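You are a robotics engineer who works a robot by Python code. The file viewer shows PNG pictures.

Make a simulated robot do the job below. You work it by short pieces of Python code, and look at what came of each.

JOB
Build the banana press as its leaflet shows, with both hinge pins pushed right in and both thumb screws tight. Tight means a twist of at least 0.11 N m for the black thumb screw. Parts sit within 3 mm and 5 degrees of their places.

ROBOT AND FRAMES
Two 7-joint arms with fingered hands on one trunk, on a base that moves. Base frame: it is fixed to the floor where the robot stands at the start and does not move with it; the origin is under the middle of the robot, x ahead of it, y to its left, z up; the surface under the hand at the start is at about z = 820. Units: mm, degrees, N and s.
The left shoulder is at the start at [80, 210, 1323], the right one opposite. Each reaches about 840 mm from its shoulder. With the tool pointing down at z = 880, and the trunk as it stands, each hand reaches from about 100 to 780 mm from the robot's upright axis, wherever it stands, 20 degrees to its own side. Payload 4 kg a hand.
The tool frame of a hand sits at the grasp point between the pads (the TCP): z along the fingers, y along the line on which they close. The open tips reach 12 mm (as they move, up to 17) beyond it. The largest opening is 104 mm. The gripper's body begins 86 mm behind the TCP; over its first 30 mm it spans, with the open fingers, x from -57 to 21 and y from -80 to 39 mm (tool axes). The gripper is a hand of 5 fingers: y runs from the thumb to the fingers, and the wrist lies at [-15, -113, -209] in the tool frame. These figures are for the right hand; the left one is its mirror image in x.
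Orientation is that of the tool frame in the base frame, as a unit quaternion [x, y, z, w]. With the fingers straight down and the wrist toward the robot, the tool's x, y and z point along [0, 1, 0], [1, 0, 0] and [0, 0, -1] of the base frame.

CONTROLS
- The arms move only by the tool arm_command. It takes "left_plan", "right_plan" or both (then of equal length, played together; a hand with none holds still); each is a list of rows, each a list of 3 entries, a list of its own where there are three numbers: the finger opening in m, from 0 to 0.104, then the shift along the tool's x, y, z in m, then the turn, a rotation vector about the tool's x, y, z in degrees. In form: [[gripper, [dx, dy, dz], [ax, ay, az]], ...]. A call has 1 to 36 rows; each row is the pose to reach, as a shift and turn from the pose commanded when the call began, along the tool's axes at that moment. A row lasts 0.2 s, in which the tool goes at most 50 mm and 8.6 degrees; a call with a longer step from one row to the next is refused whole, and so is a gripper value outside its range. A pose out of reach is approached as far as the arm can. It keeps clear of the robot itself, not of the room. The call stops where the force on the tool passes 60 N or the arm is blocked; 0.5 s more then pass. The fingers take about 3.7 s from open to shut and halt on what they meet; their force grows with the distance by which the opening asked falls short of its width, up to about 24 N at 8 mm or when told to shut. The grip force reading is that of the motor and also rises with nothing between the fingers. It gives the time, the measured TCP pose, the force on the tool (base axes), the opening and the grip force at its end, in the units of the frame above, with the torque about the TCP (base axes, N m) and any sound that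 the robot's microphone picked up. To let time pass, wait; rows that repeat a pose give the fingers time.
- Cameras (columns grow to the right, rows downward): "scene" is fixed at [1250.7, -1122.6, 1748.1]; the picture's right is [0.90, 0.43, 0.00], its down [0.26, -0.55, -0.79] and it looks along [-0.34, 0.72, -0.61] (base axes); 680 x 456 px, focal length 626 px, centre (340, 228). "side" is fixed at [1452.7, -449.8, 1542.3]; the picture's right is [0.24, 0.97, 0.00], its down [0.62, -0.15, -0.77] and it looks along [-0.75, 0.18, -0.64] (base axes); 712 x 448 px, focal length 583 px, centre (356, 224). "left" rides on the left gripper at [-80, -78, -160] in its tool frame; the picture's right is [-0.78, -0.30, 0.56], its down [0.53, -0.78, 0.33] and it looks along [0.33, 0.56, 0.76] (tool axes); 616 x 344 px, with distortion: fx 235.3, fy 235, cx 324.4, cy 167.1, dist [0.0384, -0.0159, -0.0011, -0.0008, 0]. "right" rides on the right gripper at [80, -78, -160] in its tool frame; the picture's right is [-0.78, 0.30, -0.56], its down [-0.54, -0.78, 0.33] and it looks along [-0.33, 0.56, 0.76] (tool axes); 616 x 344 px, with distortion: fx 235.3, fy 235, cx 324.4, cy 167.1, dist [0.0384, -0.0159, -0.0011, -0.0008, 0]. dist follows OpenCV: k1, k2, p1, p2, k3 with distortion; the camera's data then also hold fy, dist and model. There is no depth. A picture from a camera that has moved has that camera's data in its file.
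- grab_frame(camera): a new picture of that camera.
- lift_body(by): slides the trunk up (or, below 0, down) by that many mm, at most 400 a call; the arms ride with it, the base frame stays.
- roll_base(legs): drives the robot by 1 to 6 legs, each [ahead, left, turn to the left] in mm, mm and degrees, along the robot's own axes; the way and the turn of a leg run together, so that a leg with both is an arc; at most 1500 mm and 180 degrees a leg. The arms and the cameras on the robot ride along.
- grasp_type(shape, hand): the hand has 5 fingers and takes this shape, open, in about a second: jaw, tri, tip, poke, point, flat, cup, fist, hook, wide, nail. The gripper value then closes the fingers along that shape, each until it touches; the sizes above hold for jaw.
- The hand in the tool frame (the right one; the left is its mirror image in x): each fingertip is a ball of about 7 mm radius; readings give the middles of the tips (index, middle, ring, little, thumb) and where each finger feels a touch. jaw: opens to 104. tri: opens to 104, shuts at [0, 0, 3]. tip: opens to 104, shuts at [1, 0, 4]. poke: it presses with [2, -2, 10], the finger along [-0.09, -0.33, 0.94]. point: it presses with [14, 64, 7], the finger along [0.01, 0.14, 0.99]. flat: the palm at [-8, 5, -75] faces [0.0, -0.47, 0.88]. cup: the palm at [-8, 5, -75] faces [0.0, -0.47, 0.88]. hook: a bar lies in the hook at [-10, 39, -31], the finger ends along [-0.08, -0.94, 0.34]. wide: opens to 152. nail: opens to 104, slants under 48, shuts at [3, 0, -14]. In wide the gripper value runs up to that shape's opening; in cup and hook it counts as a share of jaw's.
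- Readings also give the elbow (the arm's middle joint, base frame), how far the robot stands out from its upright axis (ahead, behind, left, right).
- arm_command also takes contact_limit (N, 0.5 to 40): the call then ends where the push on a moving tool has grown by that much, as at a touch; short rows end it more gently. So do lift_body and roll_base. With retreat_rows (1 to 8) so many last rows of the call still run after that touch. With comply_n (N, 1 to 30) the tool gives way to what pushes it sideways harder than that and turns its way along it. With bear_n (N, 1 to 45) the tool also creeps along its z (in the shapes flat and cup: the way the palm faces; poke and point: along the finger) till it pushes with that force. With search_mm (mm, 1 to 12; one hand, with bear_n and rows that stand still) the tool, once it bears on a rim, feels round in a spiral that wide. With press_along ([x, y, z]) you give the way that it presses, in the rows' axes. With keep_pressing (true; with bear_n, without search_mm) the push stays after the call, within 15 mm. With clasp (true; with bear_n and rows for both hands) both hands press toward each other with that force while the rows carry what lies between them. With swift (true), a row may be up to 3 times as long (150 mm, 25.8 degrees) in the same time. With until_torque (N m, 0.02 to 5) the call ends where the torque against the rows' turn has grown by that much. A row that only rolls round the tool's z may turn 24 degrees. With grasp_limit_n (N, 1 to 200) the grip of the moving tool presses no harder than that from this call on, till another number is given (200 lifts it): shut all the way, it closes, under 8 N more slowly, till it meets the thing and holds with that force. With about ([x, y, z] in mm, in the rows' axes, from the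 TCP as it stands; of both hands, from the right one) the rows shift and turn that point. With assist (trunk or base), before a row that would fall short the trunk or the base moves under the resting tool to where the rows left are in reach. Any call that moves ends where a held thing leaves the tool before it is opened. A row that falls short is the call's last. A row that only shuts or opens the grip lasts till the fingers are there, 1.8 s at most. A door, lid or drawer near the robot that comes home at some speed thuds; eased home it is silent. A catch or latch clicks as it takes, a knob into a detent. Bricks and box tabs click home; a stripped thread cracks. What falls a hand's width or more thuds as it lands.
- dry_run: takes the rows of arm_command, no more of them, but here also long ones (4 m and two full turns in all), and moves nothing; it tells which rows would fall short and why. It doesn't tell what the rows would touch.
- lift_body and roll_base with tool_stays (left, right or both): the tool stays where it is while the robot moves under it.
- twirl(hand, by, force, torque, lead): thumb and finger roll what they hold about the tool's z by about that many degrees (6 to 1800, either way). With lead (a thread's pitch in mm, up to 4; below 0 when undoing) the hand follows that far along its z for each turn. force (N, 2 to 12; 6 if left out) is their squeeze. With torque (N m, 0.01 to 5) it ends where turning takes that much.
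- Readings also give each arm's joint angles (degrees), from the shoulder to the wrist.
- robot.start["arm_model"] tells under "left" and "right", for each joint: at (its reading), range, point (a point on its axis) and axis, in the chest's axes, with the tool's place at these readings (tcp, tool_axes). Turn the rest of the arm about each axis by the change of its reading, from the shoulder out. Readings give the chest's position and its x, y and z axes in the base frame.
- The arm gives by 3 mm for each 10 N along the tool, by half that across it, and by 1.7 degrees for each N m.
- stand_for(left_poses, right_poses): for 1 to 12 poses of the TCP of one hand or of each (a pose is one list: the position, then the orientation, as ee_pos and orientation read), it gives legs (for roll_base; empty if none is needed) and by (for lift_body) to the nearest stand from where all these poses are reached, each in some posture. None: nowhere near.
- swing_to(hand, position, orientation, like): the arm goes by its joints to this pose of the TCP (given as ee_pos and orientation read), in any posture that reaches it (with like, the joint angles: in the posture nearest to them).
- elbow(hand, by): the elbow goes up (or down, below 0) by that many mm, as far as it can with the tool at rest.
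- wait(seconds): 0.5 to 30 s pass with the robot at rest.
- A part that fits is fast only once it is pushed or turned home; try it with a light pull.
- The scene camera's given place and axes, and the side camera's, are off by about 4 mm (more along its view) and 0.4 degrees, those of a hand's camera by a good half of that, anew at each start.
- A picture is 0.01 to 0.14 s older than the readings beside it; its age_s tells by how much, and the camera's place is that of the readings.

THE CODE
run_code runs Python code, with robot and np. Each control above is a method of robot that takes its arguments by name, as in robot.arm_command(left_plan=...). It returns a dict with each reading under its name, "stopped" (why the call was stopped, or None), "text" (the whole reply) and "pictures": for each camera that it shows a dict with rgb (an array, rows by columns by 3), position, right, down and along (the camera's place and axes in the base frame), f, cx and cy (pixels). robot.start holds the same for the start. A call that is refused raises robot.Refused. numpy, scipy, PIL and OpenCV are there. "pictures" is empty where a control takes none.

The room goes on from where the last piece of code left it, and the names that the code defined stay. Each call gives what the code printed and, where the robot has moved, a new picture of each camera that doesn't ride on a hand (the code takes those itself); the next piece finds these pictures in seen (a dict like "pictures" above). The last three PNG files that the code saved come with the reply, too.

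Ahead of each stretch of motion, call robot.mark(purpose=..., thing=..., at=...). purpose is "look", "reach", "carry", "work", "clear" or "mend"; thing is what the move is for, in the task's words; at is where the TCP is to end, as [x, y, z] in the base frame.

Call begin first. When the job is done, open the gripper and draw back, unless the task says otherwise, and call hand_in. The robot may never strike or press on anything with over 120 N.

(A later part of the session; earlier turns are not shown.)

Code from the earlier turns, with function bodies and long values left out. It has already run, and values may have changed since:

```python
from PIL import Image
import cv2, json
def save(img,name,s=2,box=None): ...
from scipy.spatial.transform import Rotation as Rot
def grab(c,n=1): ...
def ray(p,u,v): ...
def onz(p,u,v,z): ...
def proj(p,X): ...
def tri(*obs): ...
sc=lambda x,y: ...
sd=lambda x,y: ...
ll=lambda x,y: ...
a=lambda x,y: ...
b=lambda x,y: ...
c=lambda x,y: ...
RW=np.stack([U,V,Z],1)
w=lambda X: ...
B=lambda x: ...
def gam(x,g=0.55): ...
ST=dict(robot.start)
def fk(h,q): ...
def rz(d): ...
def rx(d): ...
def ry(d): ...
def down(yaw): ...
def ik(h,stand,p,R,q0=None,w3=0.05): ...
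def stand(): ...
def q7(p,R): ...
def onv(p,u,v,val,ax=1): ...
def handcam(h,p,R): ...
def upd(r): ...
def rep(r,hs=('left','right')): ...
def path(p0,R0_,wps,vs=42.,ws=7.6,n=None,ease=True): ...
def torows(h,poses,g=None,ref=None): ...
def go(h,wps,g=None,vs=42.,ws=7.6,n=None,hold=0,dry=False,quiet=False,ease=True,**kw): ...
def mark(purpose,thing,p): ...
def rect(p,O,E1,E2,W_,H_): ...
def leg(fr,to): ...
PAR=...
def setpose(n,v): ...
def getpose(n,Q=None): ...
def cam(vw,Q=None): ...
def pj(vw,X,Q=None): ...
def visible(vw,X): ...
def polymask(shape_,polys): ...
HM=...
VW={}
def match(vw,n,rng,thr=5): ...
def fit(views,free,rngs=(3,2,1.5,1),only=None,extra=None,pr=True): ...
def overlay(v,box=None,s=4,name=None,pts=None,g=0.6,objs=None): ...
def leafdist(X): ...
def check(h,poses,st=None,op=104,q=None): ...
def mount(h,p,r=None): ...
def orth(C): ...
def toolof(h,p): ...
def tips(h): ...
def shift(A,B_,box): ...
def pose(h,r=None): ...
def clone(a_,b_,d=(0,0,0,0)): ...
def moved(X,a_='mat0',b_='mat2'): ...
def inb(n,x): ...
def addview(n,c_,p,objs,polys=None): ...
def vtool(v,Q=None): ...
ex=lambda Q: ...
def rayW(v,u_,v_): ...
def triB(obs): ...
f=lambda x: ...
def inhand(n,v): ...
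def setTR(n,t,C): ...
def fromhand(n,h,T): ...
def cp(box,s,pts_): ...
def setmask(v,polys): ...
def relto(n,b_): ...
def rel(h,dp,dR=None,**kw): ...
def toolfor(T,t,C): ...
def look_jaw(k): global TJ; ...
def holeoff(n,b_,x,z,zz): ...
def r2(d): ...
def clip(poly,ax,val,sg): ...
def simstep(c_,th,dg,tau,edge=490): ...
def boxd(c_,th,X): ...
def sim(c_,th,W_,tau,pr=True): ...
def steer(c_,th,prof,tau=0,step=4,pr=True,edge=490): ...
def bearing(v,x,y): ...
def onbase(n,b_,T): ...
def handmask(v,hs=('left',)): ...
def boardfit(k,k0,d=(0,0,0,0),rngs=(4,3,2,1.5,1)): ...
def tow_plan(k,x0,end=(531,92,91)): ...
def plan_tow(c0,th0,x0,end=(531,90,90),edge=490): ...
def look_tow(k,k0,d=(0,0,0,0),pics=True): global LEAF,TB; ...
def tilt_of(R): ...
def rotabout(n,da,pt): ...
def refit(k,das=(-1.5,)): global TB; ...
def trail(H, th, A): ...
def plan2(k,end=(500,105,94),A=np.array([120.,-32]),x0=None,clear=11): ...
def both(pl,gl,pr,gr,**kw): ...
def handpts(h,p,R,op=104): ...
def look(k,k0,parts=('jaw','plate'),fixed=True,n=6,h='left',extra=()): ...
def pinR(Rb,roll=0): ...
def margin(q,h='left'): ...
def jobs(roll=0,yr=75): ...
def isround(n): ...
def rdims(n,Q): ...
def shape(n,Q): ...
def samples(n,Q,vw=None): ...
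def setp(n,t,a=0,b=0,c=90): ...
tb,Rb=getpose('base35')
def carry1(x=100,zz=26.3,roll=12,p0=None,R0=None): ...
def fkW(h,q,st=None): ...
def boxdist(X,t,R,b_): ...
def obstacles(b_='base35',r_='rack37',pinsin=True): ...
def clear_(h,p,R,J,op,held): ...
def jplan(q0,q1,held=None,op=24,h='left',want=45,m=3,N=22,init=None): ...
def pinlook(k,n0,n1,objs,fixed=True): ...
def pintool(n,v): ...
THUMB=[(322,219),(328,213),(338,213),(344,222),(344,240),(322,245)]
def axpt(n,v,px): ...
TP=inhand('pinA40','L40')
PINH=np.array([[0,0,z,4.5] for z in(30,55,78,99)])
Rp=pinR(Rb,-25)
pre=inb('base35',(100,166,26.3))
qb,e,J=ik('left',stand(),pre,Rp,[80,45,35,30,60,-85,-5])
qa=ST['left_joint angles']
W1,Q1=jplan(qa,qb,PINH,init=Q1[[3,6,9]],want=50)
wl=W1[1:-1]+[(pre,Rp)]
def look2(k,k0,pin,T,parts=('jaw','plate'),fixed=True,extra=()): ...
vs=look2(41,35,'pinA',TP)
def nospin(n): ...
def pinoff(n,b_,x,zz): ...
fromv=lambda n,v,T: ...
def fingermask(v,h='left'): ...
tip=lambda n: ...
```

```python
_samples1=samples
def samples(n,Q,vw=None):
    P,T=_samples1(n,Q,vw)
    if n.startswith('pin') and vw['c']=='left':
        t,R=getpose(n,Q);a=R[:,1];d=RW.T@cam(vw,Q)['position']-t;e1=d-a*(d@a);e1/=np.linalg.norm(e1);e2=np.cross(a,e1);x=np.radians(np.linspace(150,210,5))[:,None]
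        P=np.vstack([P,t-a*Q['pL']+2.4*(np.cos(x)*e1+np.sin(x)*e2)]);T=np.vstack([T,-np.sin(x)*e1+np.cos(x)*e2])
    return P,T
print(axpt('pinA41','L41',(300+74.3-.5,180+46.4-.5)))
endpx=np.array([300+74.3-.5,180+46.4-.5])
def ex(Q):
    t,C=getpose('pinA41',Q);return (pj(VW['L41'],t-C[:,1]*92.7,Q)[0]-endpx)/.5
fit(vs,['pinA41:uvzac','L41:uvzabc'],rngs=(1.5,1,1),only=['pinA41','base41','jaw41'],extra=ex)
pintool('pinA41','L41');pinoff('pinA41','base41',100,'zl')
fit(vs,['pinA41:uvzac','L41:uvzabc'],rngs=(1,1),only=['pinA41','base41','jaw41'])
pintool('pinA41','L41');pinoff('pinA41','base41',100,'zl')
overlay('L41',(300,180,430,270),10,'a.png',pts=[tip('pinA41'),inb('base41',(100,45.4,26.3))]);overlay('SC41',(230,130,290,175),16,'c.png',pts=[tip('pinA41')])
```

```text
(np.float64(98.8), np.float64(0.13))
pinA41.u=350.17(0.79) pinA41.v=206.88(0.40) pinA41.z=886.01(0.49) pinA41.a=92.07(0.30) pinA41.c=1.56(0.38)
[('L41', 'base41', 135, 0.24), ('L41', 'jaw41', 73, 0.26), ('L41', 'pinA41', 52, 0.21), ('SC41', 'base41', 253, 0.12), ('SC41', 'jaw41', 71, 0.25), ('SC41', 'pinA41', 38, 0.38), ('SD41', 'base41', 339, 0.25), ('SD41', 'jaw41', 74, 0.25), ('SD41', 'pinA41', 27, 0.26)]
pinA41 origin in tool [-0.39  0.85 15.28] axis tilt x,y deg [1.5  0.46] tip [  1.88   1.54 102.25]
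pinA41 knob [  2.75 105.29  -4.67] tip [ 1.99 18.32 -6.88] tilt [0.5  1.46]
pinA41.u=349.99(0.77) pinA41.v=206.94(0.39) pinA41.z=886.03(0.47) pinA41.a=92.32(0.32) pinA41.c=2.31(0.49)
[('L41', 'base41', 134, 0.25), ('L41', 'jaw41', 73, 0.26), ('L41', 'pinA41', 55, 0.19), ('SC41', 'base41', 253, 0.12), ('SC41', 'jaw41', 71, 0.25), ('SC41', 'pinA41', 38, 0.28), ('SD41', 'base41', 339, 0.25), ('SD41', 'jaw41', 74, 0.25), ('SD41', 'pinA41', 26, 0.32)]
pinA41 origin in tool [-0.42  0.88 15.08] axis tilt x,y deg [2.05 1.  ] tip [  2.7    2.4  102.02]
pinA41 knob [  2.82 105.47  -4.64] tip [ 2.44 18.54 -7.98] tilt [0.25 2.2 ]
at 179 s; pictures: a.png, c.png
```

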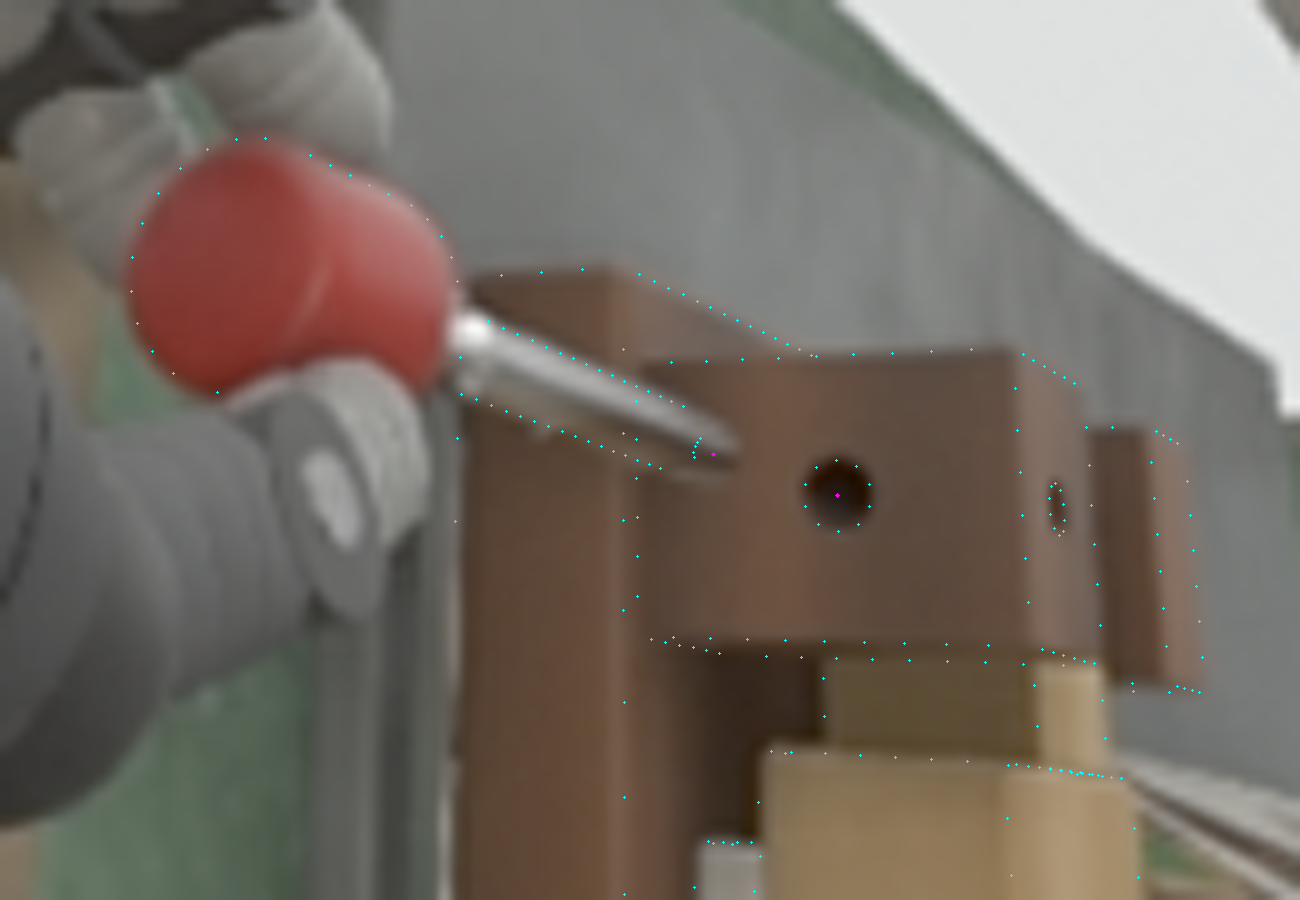

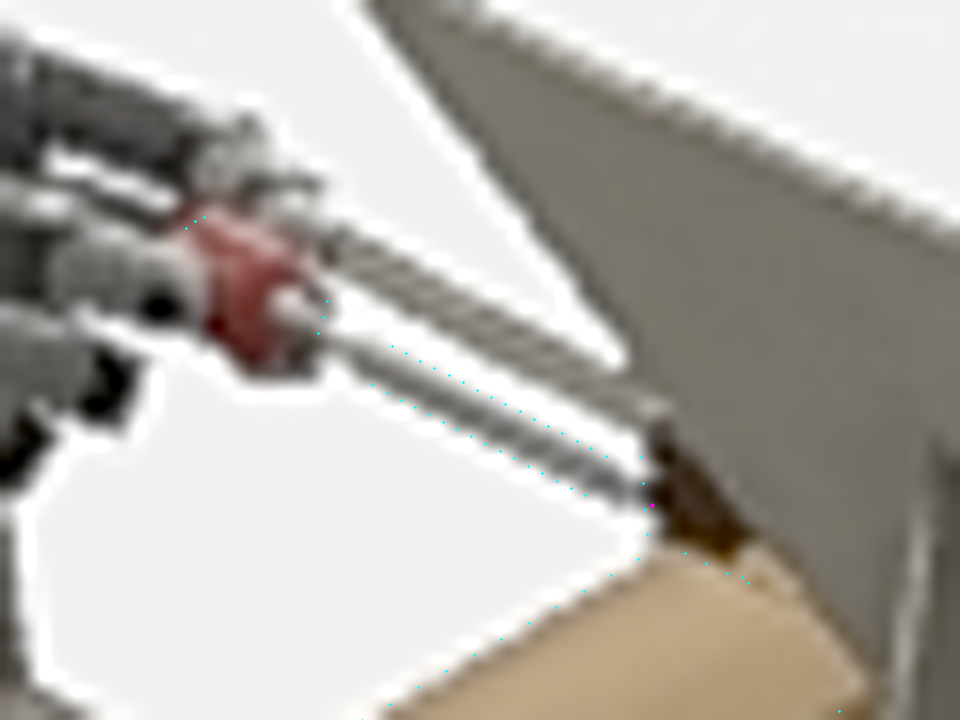

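```python
def samples(n,Q,vw=None):
    P,T=_samples1(n,Q,vw)
    if n.startswith('pin') and vw['c']=='left':
        t,R=getpose(n,Q);a=R[:,1];d=RW.T@cam(vw,Q)['position']-t;e1=d-a*(d@a);e1/=np.linalg.norm(e1);e2=np.cross(a,e1);x=np.radians(np.linspace(-30,30,5))[:,None]
        P=np.vstack([P,t-a*Q['pL']+2.5*(np.cos(x)*e1+np.sin(x)*e2)]);T=np.vstack([T,-np.sin(x)*e1+np.cos(x)*e2])
    return P,T
fit(vs,['pinA41:uvzac','L41:uvzabc'],rngs=(1.5,1),only=['pinA41','base41','jaw41'],extra=ex,pr=False)
fit(vs,['pinA41:uvzac','L41:uvzabc'],rngs=(1,1),only=['pinA41','base41','jaw41'],pr=False)
o,a=pinoff('pinA41','base41',100,'zl');TP=inhand('pinA41','L41')
def align(n,tgt,axis):
    """tool pose that brings the round part's origin to tgt and its axis to axis"""
    t,C=getpose(n);dR=Rot.from_rotvec(np.cross(C[:,1],axis)).as_matrix();p,R=pose('left');return tgt+dR@(p-t),dR@R
pt=align('pinA41',inb('base41',(100,45.4+87+4,26.3)),Rb[:,1])
mark('carry','first hinge pin',pt[0])
r=go('left',[pt],vs=6,hold=1)
vs=look2(42,41,'pinA',TP);fingermask('SC42');fingermask('SD42')
fit(vs[:1],['L42:uvzabc'],rngs=(3,2,1.5,1),only=['base42','jaw42'],pr=False);fromv('pinA42','L42',TP);nospin('pinA42');pinoff('pinA42','base42',100,'zl')
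fit(vs,['pinA42:uvzac','L42:uvzabc'],rngs=(1,1),only=['pinA42','base42','jaw42']);pinoff('pinA42','base42',100,'zl');pintool('pinA42','L42')
overlay('L42',(300,180,430,270),10,'a.png',pts=[tip('pinA42'),inb('base42',(100,45.4,26.3))]);overlay('SD42',(460,100,515,150),12,'b.png');overlay('SC42',(230,130,290,175),12,'c.png')
```

```text
pinA41 knob [  2.9  105.39  -4.72] tip [ 2.47 18.45 -7.98] tilt [0.28 2.15]
stopped: None t 180.0
left [350.7 202.8 890.4] y [-0.026  0.904 -0.428] z [0.998 0.047 0.038] 
  F [-0.1  0.1  0.2] T [-0.    0.01  0.02] open 15.9 gf 18.2 
  q [80.6, 45.9, 54.6, 35.1, 36.4, -94.0, 1.1] elb [ 358.4 -107.9 1001.9]
  > left_touch: [[-5.6, 10.0, 4.1], [5.2, 9.3, 6.2], -, -, [-1.0, -10.9, 3.2]]
  > left joints allow a turn about the tool's z of: [30.0, -60.0]
  stand [ 422.2 -535.9   25.2 1220. ]
pinA42 knob [-0.09 90.55 -0.39] tip [-0.04  3.55 -0.33] tilt [-0.04 -0.04]
pinA42.u=364.92(0.73) pinA42.v=204.76(0.37) pinA42.z=890.18(0.43) pinA42.a=92.23(0.29) pinA42.c=-0.45(0.33)
[('L42', 'base42', 113, 0.24), ('L42', 'jaw42', 64, 0.24), ('L42', 'pinA42', 57, 0.14), ('SC42', 'base42', 250, 0.12), ('SC42', 'jaw42', 71, 0.25), ('SC42', 'pinA42', 36, 0.31), ('SD42', 'base42', 344, 0.25), ('SD42', 'jaw42', 74, 0.25), ('SD42', 'pinA42', 23, 0.62)]
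pinA42 knob [-0.03 90.66 -0.47] tip [-0.54  3.66  0.37] tilt [ 0.34 -0.55]
pinA42 origin in tool [-0.36  1.07 15.04] axis tilt x,y deg [1.72 0.39] tip [  2.26   1.67 102.  ]
at 180 s; pictures: scene, side, a.png, b.png, c.png
```

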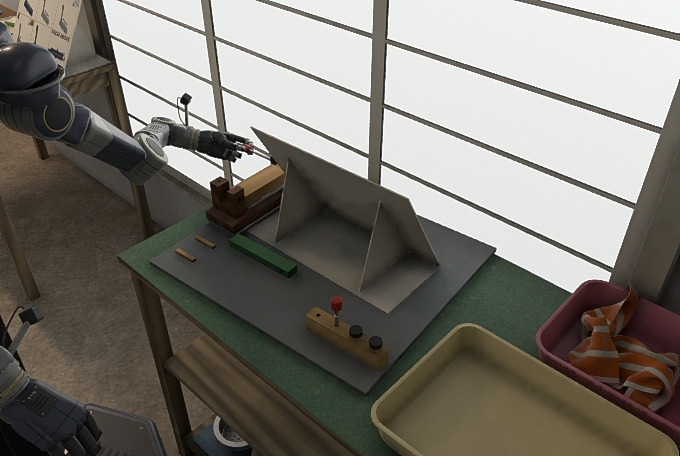

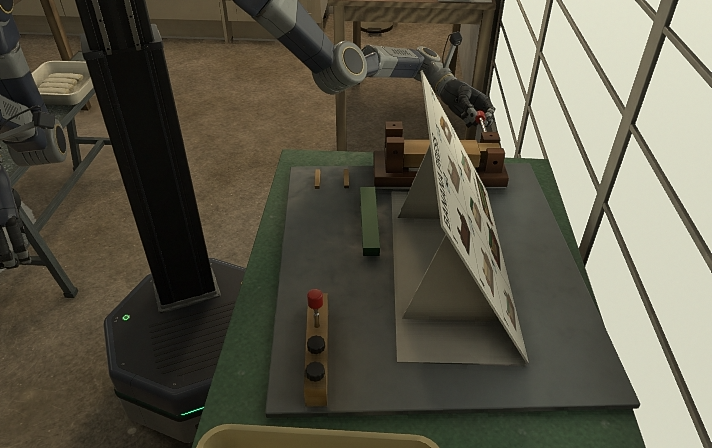

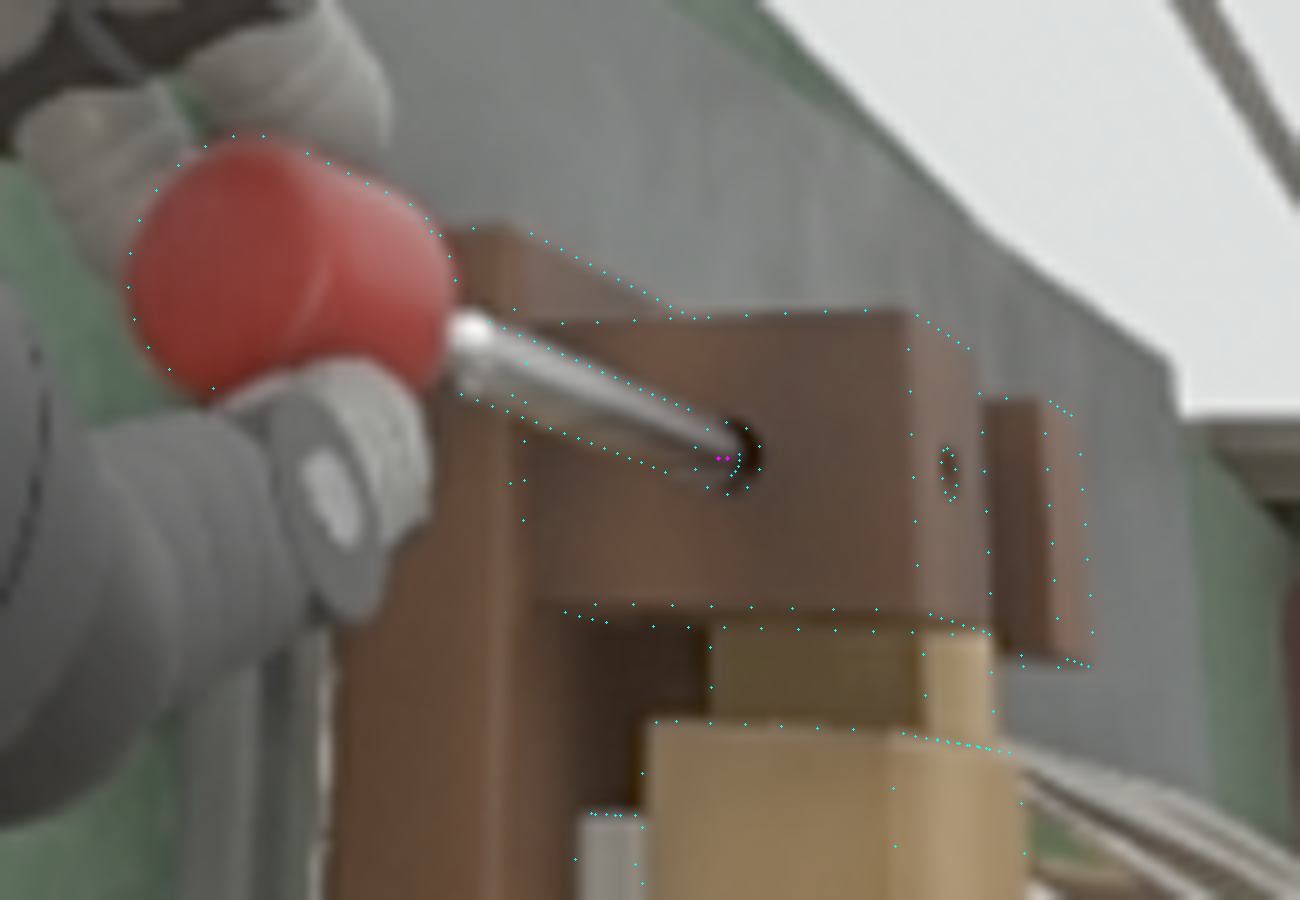

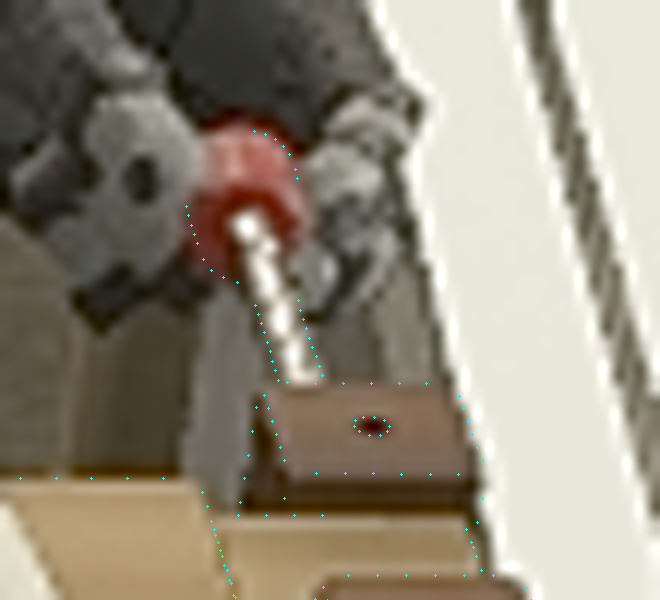

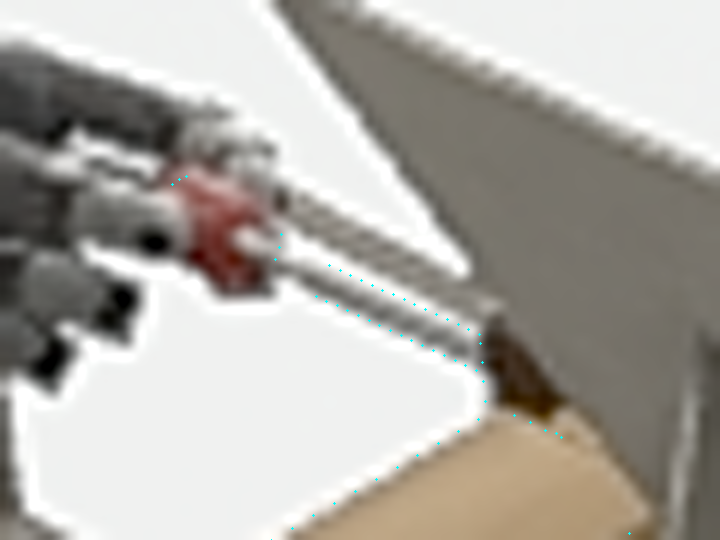

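```python
p,R=pose('left');ax=-Rb[:,1]
mark('work','first hinge pin',p+ax*90.5)
r=go('left',[(p+ax*8+Rb@[.3,0,-.1],R),(p+ax*80+Rb@[0,0,.4],R)],vs=2.5,contact_limit=3)
def seepin(k,k0,pin,x,zz,box=(300,150,450,290),parts=('jaw','plate'),extra=()):
    global TP
    vs=look2(k,k0,pin,TP,parts,extra=extra);fingermask(f'SC{k}');fingermask(f'SD{k}');b_=f'base{k}';n=f'{pin}{k}';rl={q:relto(f'{q}{k0}',f'base{k0}') for q in parts}
    fit(vs,[f'L{k}:uvzabc',b_+':uva'],rngs=(3,2,1.5,1),only=[b_])
    for q in parts: onbase(f'{q}{k}',b_,rl[q])
    fromv(n,f'L{k}',TP);nospin(n);pinoff(n,b_,x,zz)
    overlay(f'L{k}',box,8,'a.png');overlay(f'SD{k}',(360,90,520,200),8,'b.png');return vs
vs=seepin(43,42,'pinA',100,'zl')
```

```text
stopped: stopped in row 5 (left hand): the force on the tool changed by as much as was asked; the commanded pose now lies on the row's line, as far along as the tool got t 181.6
left [356.  202.7 890.7] y [-0.027  0.903 -0.428] z [0.998 0.048 0.038] 
  F [-0.5 -0.5 -1. ] T [-0.01 -0.01 -0.01] open 15.9 gf 17.5 
  q [79.4, 45.4, 54.8, 36.3, 36.8, -93.9, 1.5] elb [ 362.9 -112.1 1000.9]
  > left_touch: [[-7.1, 10.5, 4.1], [5.0, 8.8, 6.2], -, -, [0.3, -9.8, 2.7]]
  > left joints allow a turn about the tool's z of: [30.0, -60.0]
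  > stopped in row 5 (left hand): the force on the tool changed by as much as was asked; the commanded pose now lies on the row's line, as far along as the tool got
  stand [ 422.2 -535.9   25.2 1220. ]
base43.u=505.32(0.21) base43.v=110.97(0.11) base43.a=92.53(0.11)
[('L43', 'base43', 111, 0.22), ('SC43', 'base43', 251, 0.14), ('SD43', 'base43', 342, 0.24)]
pinA43 knob [ 0.26 86.01  0.52] tip [ 0.6  -0.99  0.6 ] tilt [-0.23 -0.06]
at 182 s; pictures: scene, side, a.png, b.png
```

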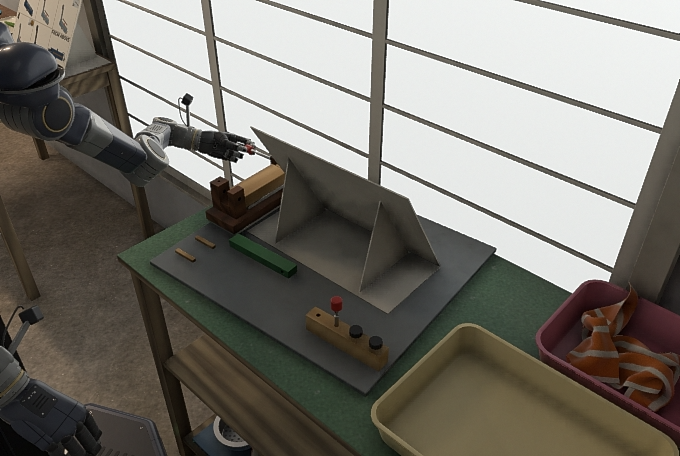

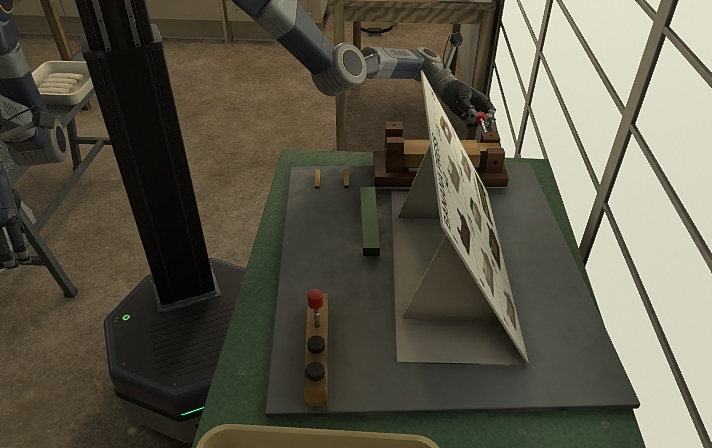

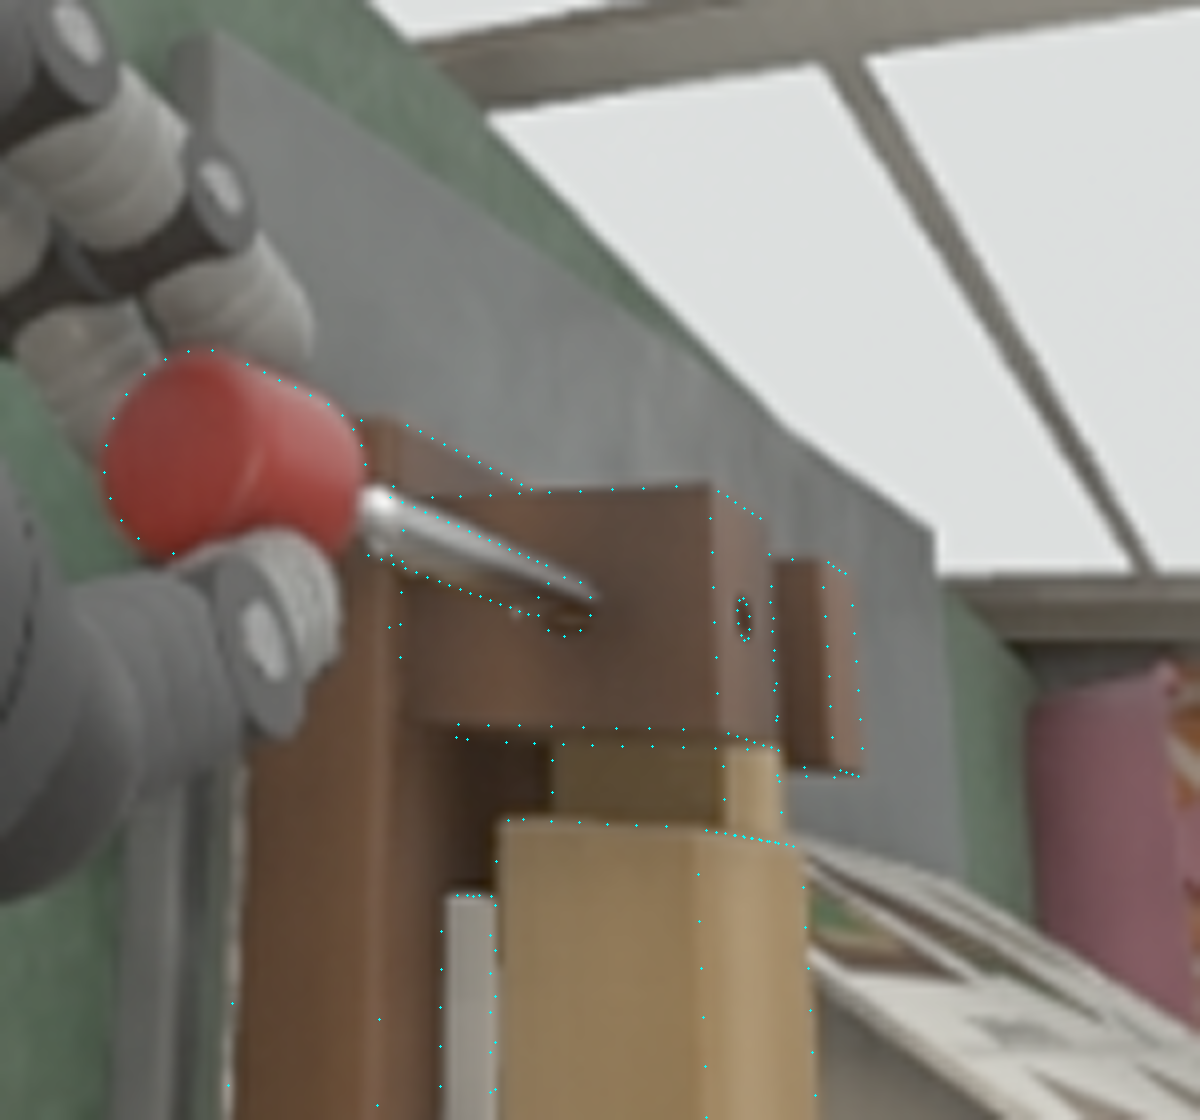

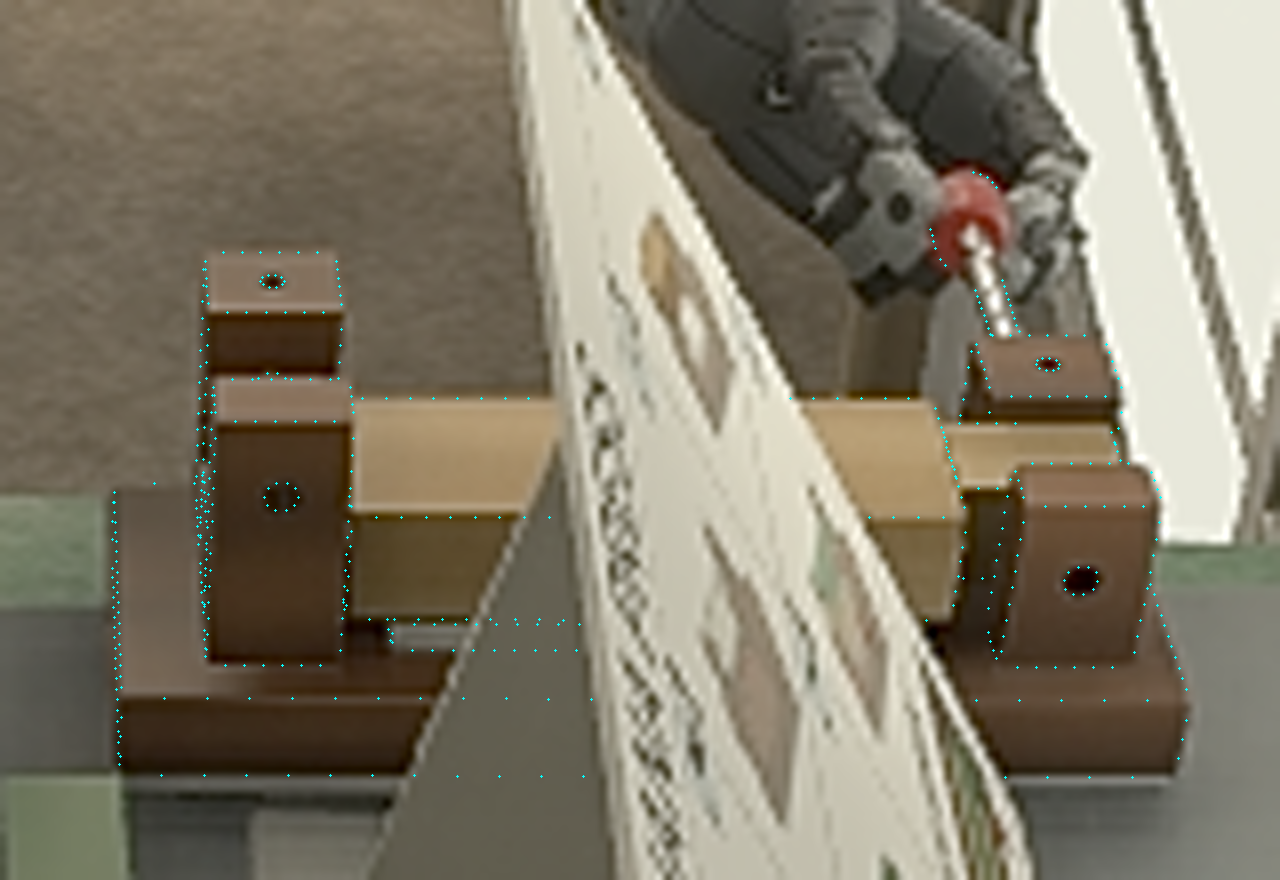

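```python
fit(vs,['pinA43:uvzac','L43:uvzabc'],rngs=(1,1),only=['pinA43','base43','jaw43']);pinoff('pinA43','base43',100,'zl');pintool('pinA43','L43')
P43=grab('left',30)
def zoom(img,box,s,g=.6,lo=None):
    im=gam(img,g)[box[1]:box[3],box[0]:box[2]].astype(np.float32);im=np.clip((im-im.min())/(np.percentile(im,99)-im.min())*255,0,255)
    return np.clip(cv2.resize(im,None,fx=s,fy=s,interpolation=cv2.INTER_LANCZOS4),0,255).astype(np.uint8)
bx=(352,212,382,238)
Image.fromarray(np.hstack([zoom(VW['L41']['p']['rgb'],(360,214,390,240),18),zoom(VW['L42']['p']['rgb'],bx,18),zoom(P43['rgb'],bx,18)])).save('a.png')
print(pj(VW['L41'],inb('base41',(100,45.4,26.3))),pj(VW['L42'],inb('base42',(100,45.4,26.3))),pj(VW['L43'],inb('base43',(100,45.4,26.3))))
print(r['text'])
```

```text
pinA43.u=369.19(0.79) pinA43.v=205.25(0.39) pinA43.z=891.36(0.45) pinA43.a=92.75(0.52) pinA43.c=-0.93(1.02)
[('L43', 'base43', 115, 0.24), ('L43', 'jaw43', 71, 0.14), ('L43', 'pinA43', 53, 0.22), ('SC43', 'base43', 250, 0.12), ('SC43', 'jaw43', 71, 0.25), ('SC43', 'pinA43', 29, 0.21), ('SD43', 'base43', 342, 0.25), ('SD43', 'jaw43', 75, 0.25), ('SD43', 'pinA43', 19, 0.53)]
pinA43 knob [ 0.17 86.49  0.72] tip [ 0.5 -0.5  2.3] tilt [-0.22 -1.04]
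pinA43 origin in tool [-0.6   0.87 14.76] axis tilt x,y deg [1.11 0.49] tip [  1.08   1.62 101.74]
[[383.24902    229.06670151]] [[372.2394567  225.32294778]] [[370.16582162 225.28032339]]
time: 181.6
left_ee_pos: [399.9, 93.3, 891.2]
left_orientation: [-0.07, 0.69, -0.241, 0.679]
left_wrist_force: [-0.6, -0.3, -1.0]
left_torque: [-0.01, -0.01, -0.01]
left_opening: 15.9
left_grasp_force: 17.5
left_shape: tri
left_fingertips: [[-9.5, 13.7, 3.9], [9.6, 12.7, 2.7], [24.6, -3.2, -65.8], [37.6, -4.8, -70.1], [0.0, -14.9, 2.5]]
left_touch: [[-7.1, 10.5, 4.1], [5.0, 8.8, 6.2], -, -, [0.3, -9.8, 2.7]]
left_joint angles: [79.4, 45.4, 54.8, 36.3, 36.8, -93.9, 1.5]
left_elbow: [316.1, -210.5, 1000.9]
right_ee_pos: [660.6, -800.4, 915.8]
right_orientation: [0.649, 0.761, -0.008, 0.002]
right_wrist_force: [0.5, 0.3, -0.4]
right_torque: [-0.04, 0.0, 0.02]
right_opening: 30.6
right_grasp_force: 0.0
right_shape: jaw
right_fingertips: [[6.4, 21.9, 4.6], [-12.2, 21.6, 3.0], [-27.3, 21.4, -0.3], [-41.3, 24.1, -12.3], [0.4, -22.7, 2.4]]
right_joint angles: [16.2, -1.9, -6.6, 130.9, 5.2, -92.8, -8.2]
right_elbow: [331.4, -829.6, 920.5]
left joints allow a turn about the tool's z of: [30.0, -60.0]
trunk travel left (down, up): [-595.0, 245.0]
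robot x, y, heading: [252.6, -633.7, 8.7]
stands out: [441.0, 270.0, 769.0, 288.0]
chest position: [249.9, -632.6, 1220.0]
chest axes: [[0.9881, 0.1536, -0.0009], [-0.1536, 0.9881, -0.0014], [0.0007, 0.0016, 1.0]]
stopped in row 5 (left hand): the force on the tool changed by as much as was asked; the commanded pose now lies on the row's line, as far along as the tool got
at 182 s; pictures: a.png
```

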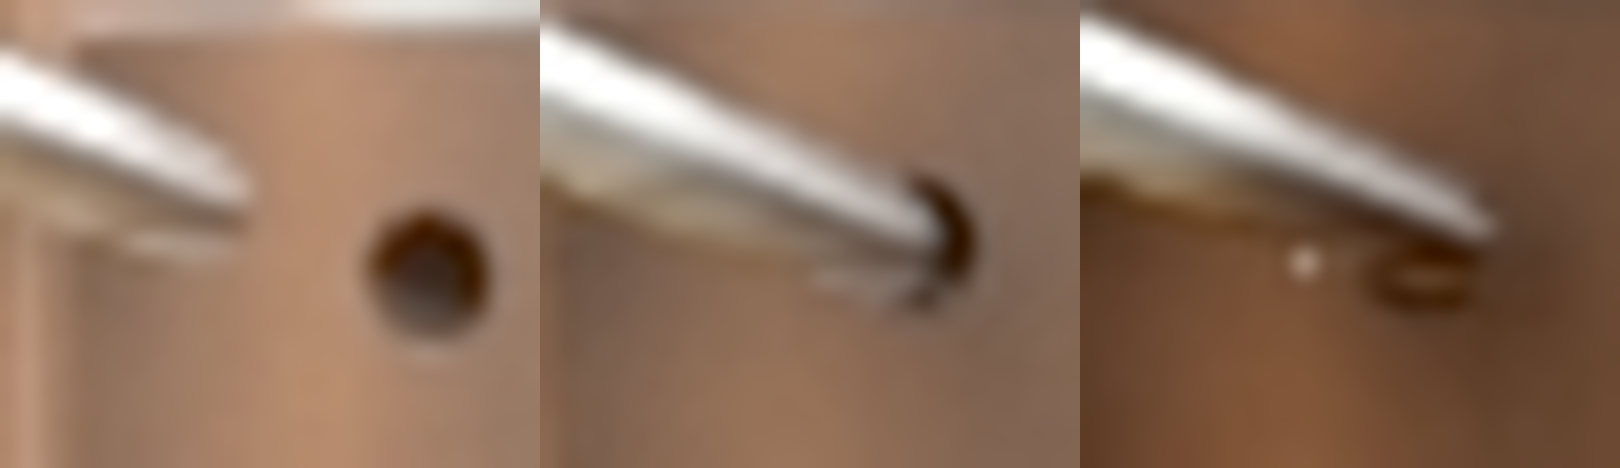

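```python
TP=inhand('pinA43','L43')
pt=align('pinA43',inb('base43',(100,45.4+87+.8,26.3)),Rb[:,1])
mark('work','first hinge pin',pt[0])
r=go('left',[pt],vs=1.2,hold=1)
vs=look2(44,43,'pinA',TP);fingermask('SC44');fingermask('SD44')
fit(vs[:1],['L44:uvzabc'],rngs=(3,2,1.5,1),only=['base44','jaw44'],pr=False);fromv('pinA44','L44',TP);nospin('pinA44');pinoff('pinA44','base44',100,'zl')
fit(vs,['pinA44:uvzac','L44:uvzabc'],rngs=(1,1),only=['pinA44','base44','jaw44'],pr=False);pinoff('pinA44','base44',100,'zl');pintool('pinA44','L44')
def zoomhole(v,b_,x,zz,bx=(352,212,382,238),s=18):
    im=zoom(VW[v]['p']['rgb'],bx,s).copy();an=np.arange(12)*np.pi/6
    for q in (pj(VW[v],np.array([inb(b_,(x+4.2*np.cos(a),45.4,PAR[zz]+4.2*np.sin(a))) for a in an]))+.5-bx[:2])*s: cv2.circle(im,(int(q[0]),int(q[1])),2,(0,255,255),-1)
    return im
Image.fromarray(np.hstack([zoomhole(f'L{k}',f'base{k}',100,'zl') for k in(42,43,44)])).save('a.png')
```

```text
stopped: None t 182.3
left [354.1 201.8 890.5] y [-0.031  0.903 -0.429] z [0.999 0.046 0.026] 
  F [0.2 0.4 0.1] T [-0.04  0.01  0.03] open 15.9 gf 17.5 
  q [79.4, 45.4, 54.5, 36.7, 36.5, -93.9, 1.5] elb [ 363.6 -111.2 1002.7]
  > left_touch: [[-6.3, 10.2, 4.4], [5.4, 9.1, 5.8], -, -, [-0.8, -9.9, 3.4]]
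  > left joints allow a turn about the tool's z of: [30.0, -60.0]
  stand [ 422.2 -535.9   25.2 1220. ]
pinA44 knob [-0.42 87.92  0.07] tip [-0.42  0.92  0.43] tilt [ 0.   -0.23]
pinA44 knob [-0.22 86.98 -0.39] tip [-0.35 -0.02 -0.02] tilt [ 0.09 -0.24]
pinA44 origin in tool [-0.3   1.25 15.55] axis tilt x,y deg [1.15 0.4 ] tip [  1.44   1.85 102.53]
at 182 s; pictures: scene, side, a.png
```

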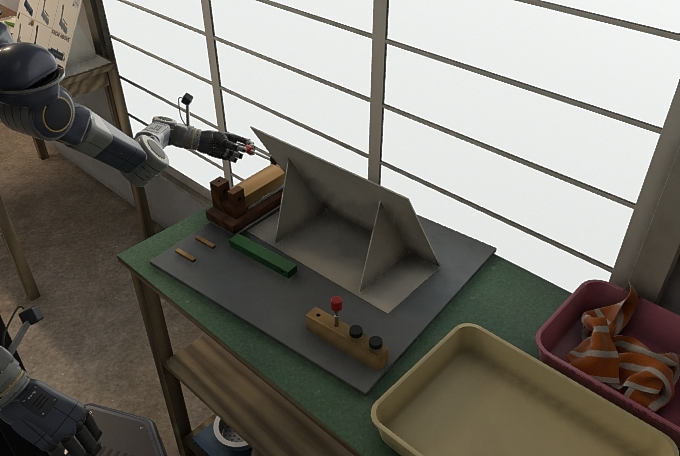

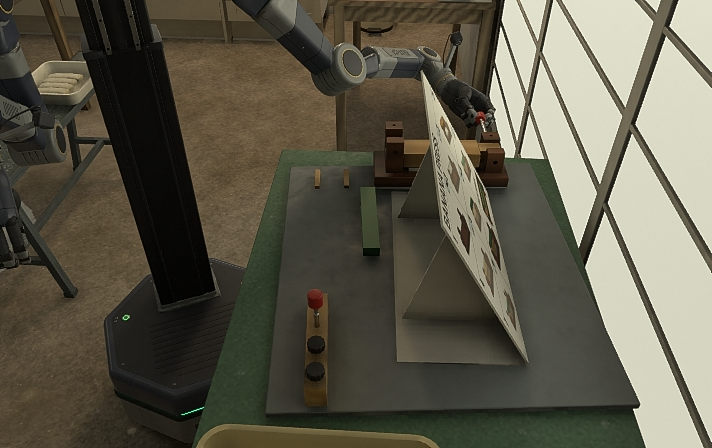

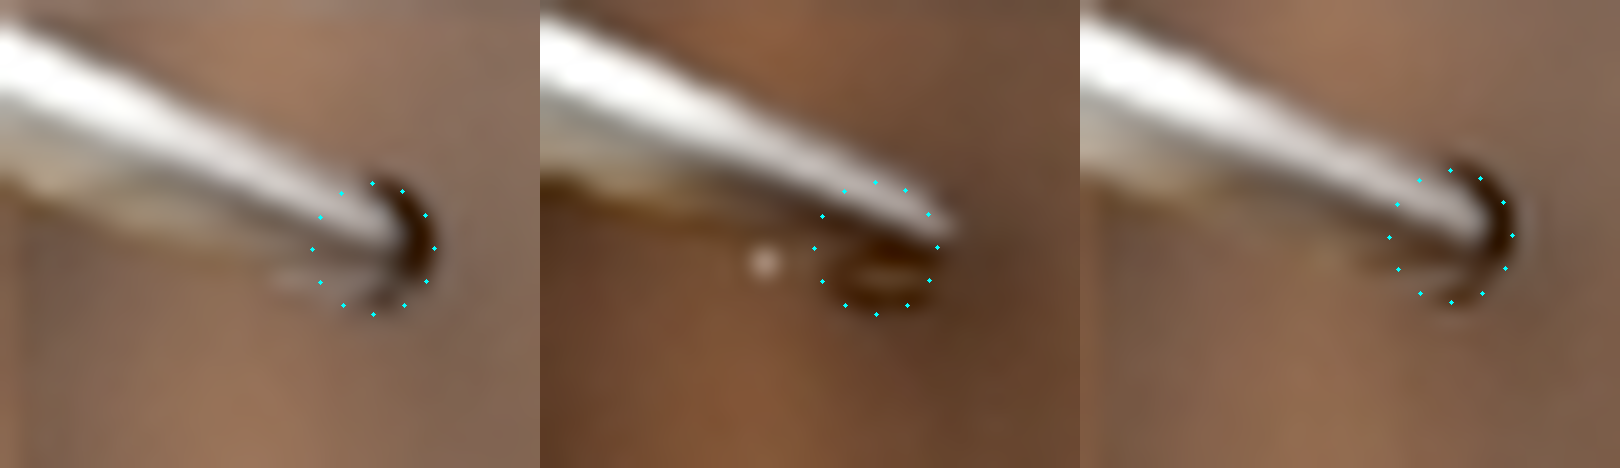

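```python
TP=inhand('pinA44','L44');p,R=pose('left')
mark('work','first hinge pin',p+ax*88)
ds=np.r_[.8,2,3.5,5.5,np.arange(8,79,2.6)]
ps=[(p+ax*d+Rb@[0,0,-.4 if d<12 else -.4+.6*(d-12)/66],R) for d in ds];print(len(ps))
r=upd(robot.arm_command(left_plan=torows('left',ps),contact_limit=3.5));rep(r,('left',));print('went',((pose('left')[0]-p)@Rb).round(1))
vs=seepin(45,44,'pinA',100,'zl')
```

```text
32
stopped: None t 189.2
left [431.8 206.8 891. ] y [-0.03   0.903 -0.428] z [0.999 0.046 0.026] 
  F [-0.6  0.1 -0.3] T [-0.02  0.02  0.  ] open 14.8 gf 18.0 
  q [62.9, 39.3, 58.1, 49.2, 42.3, -89.5, 6.6] elb [ 423.9 -130.6  980.5]
  > left_touch: [[-6.1, 9.7, 3.9], [4.9, 9.7, 5.8], -, -, [0.9, -9.9, 2.4]]
  > left joints allow a turn about the tool's z of: [50.0, -80.0]
  stand [ 422.2 -535.9   25.2 1220. ]
went [  1.5 -77.8   0.7]
base45.u=505.23(0.24) base45.v=111.05(0.11) base45.a=92.58(0.12)
[('L45', 'base45', 91, 0.16), ('SC45', 'base45', 237, 0.14), ('SD45', 'base45', 308, 0.24)]
pinA45 knob [0.08 9.65 0.22] tip [ -0.16 -77.35   0.78] tilt [ 0.16 -0.37]
at 189 s; pictures: scene, side, a.png, b.png
```

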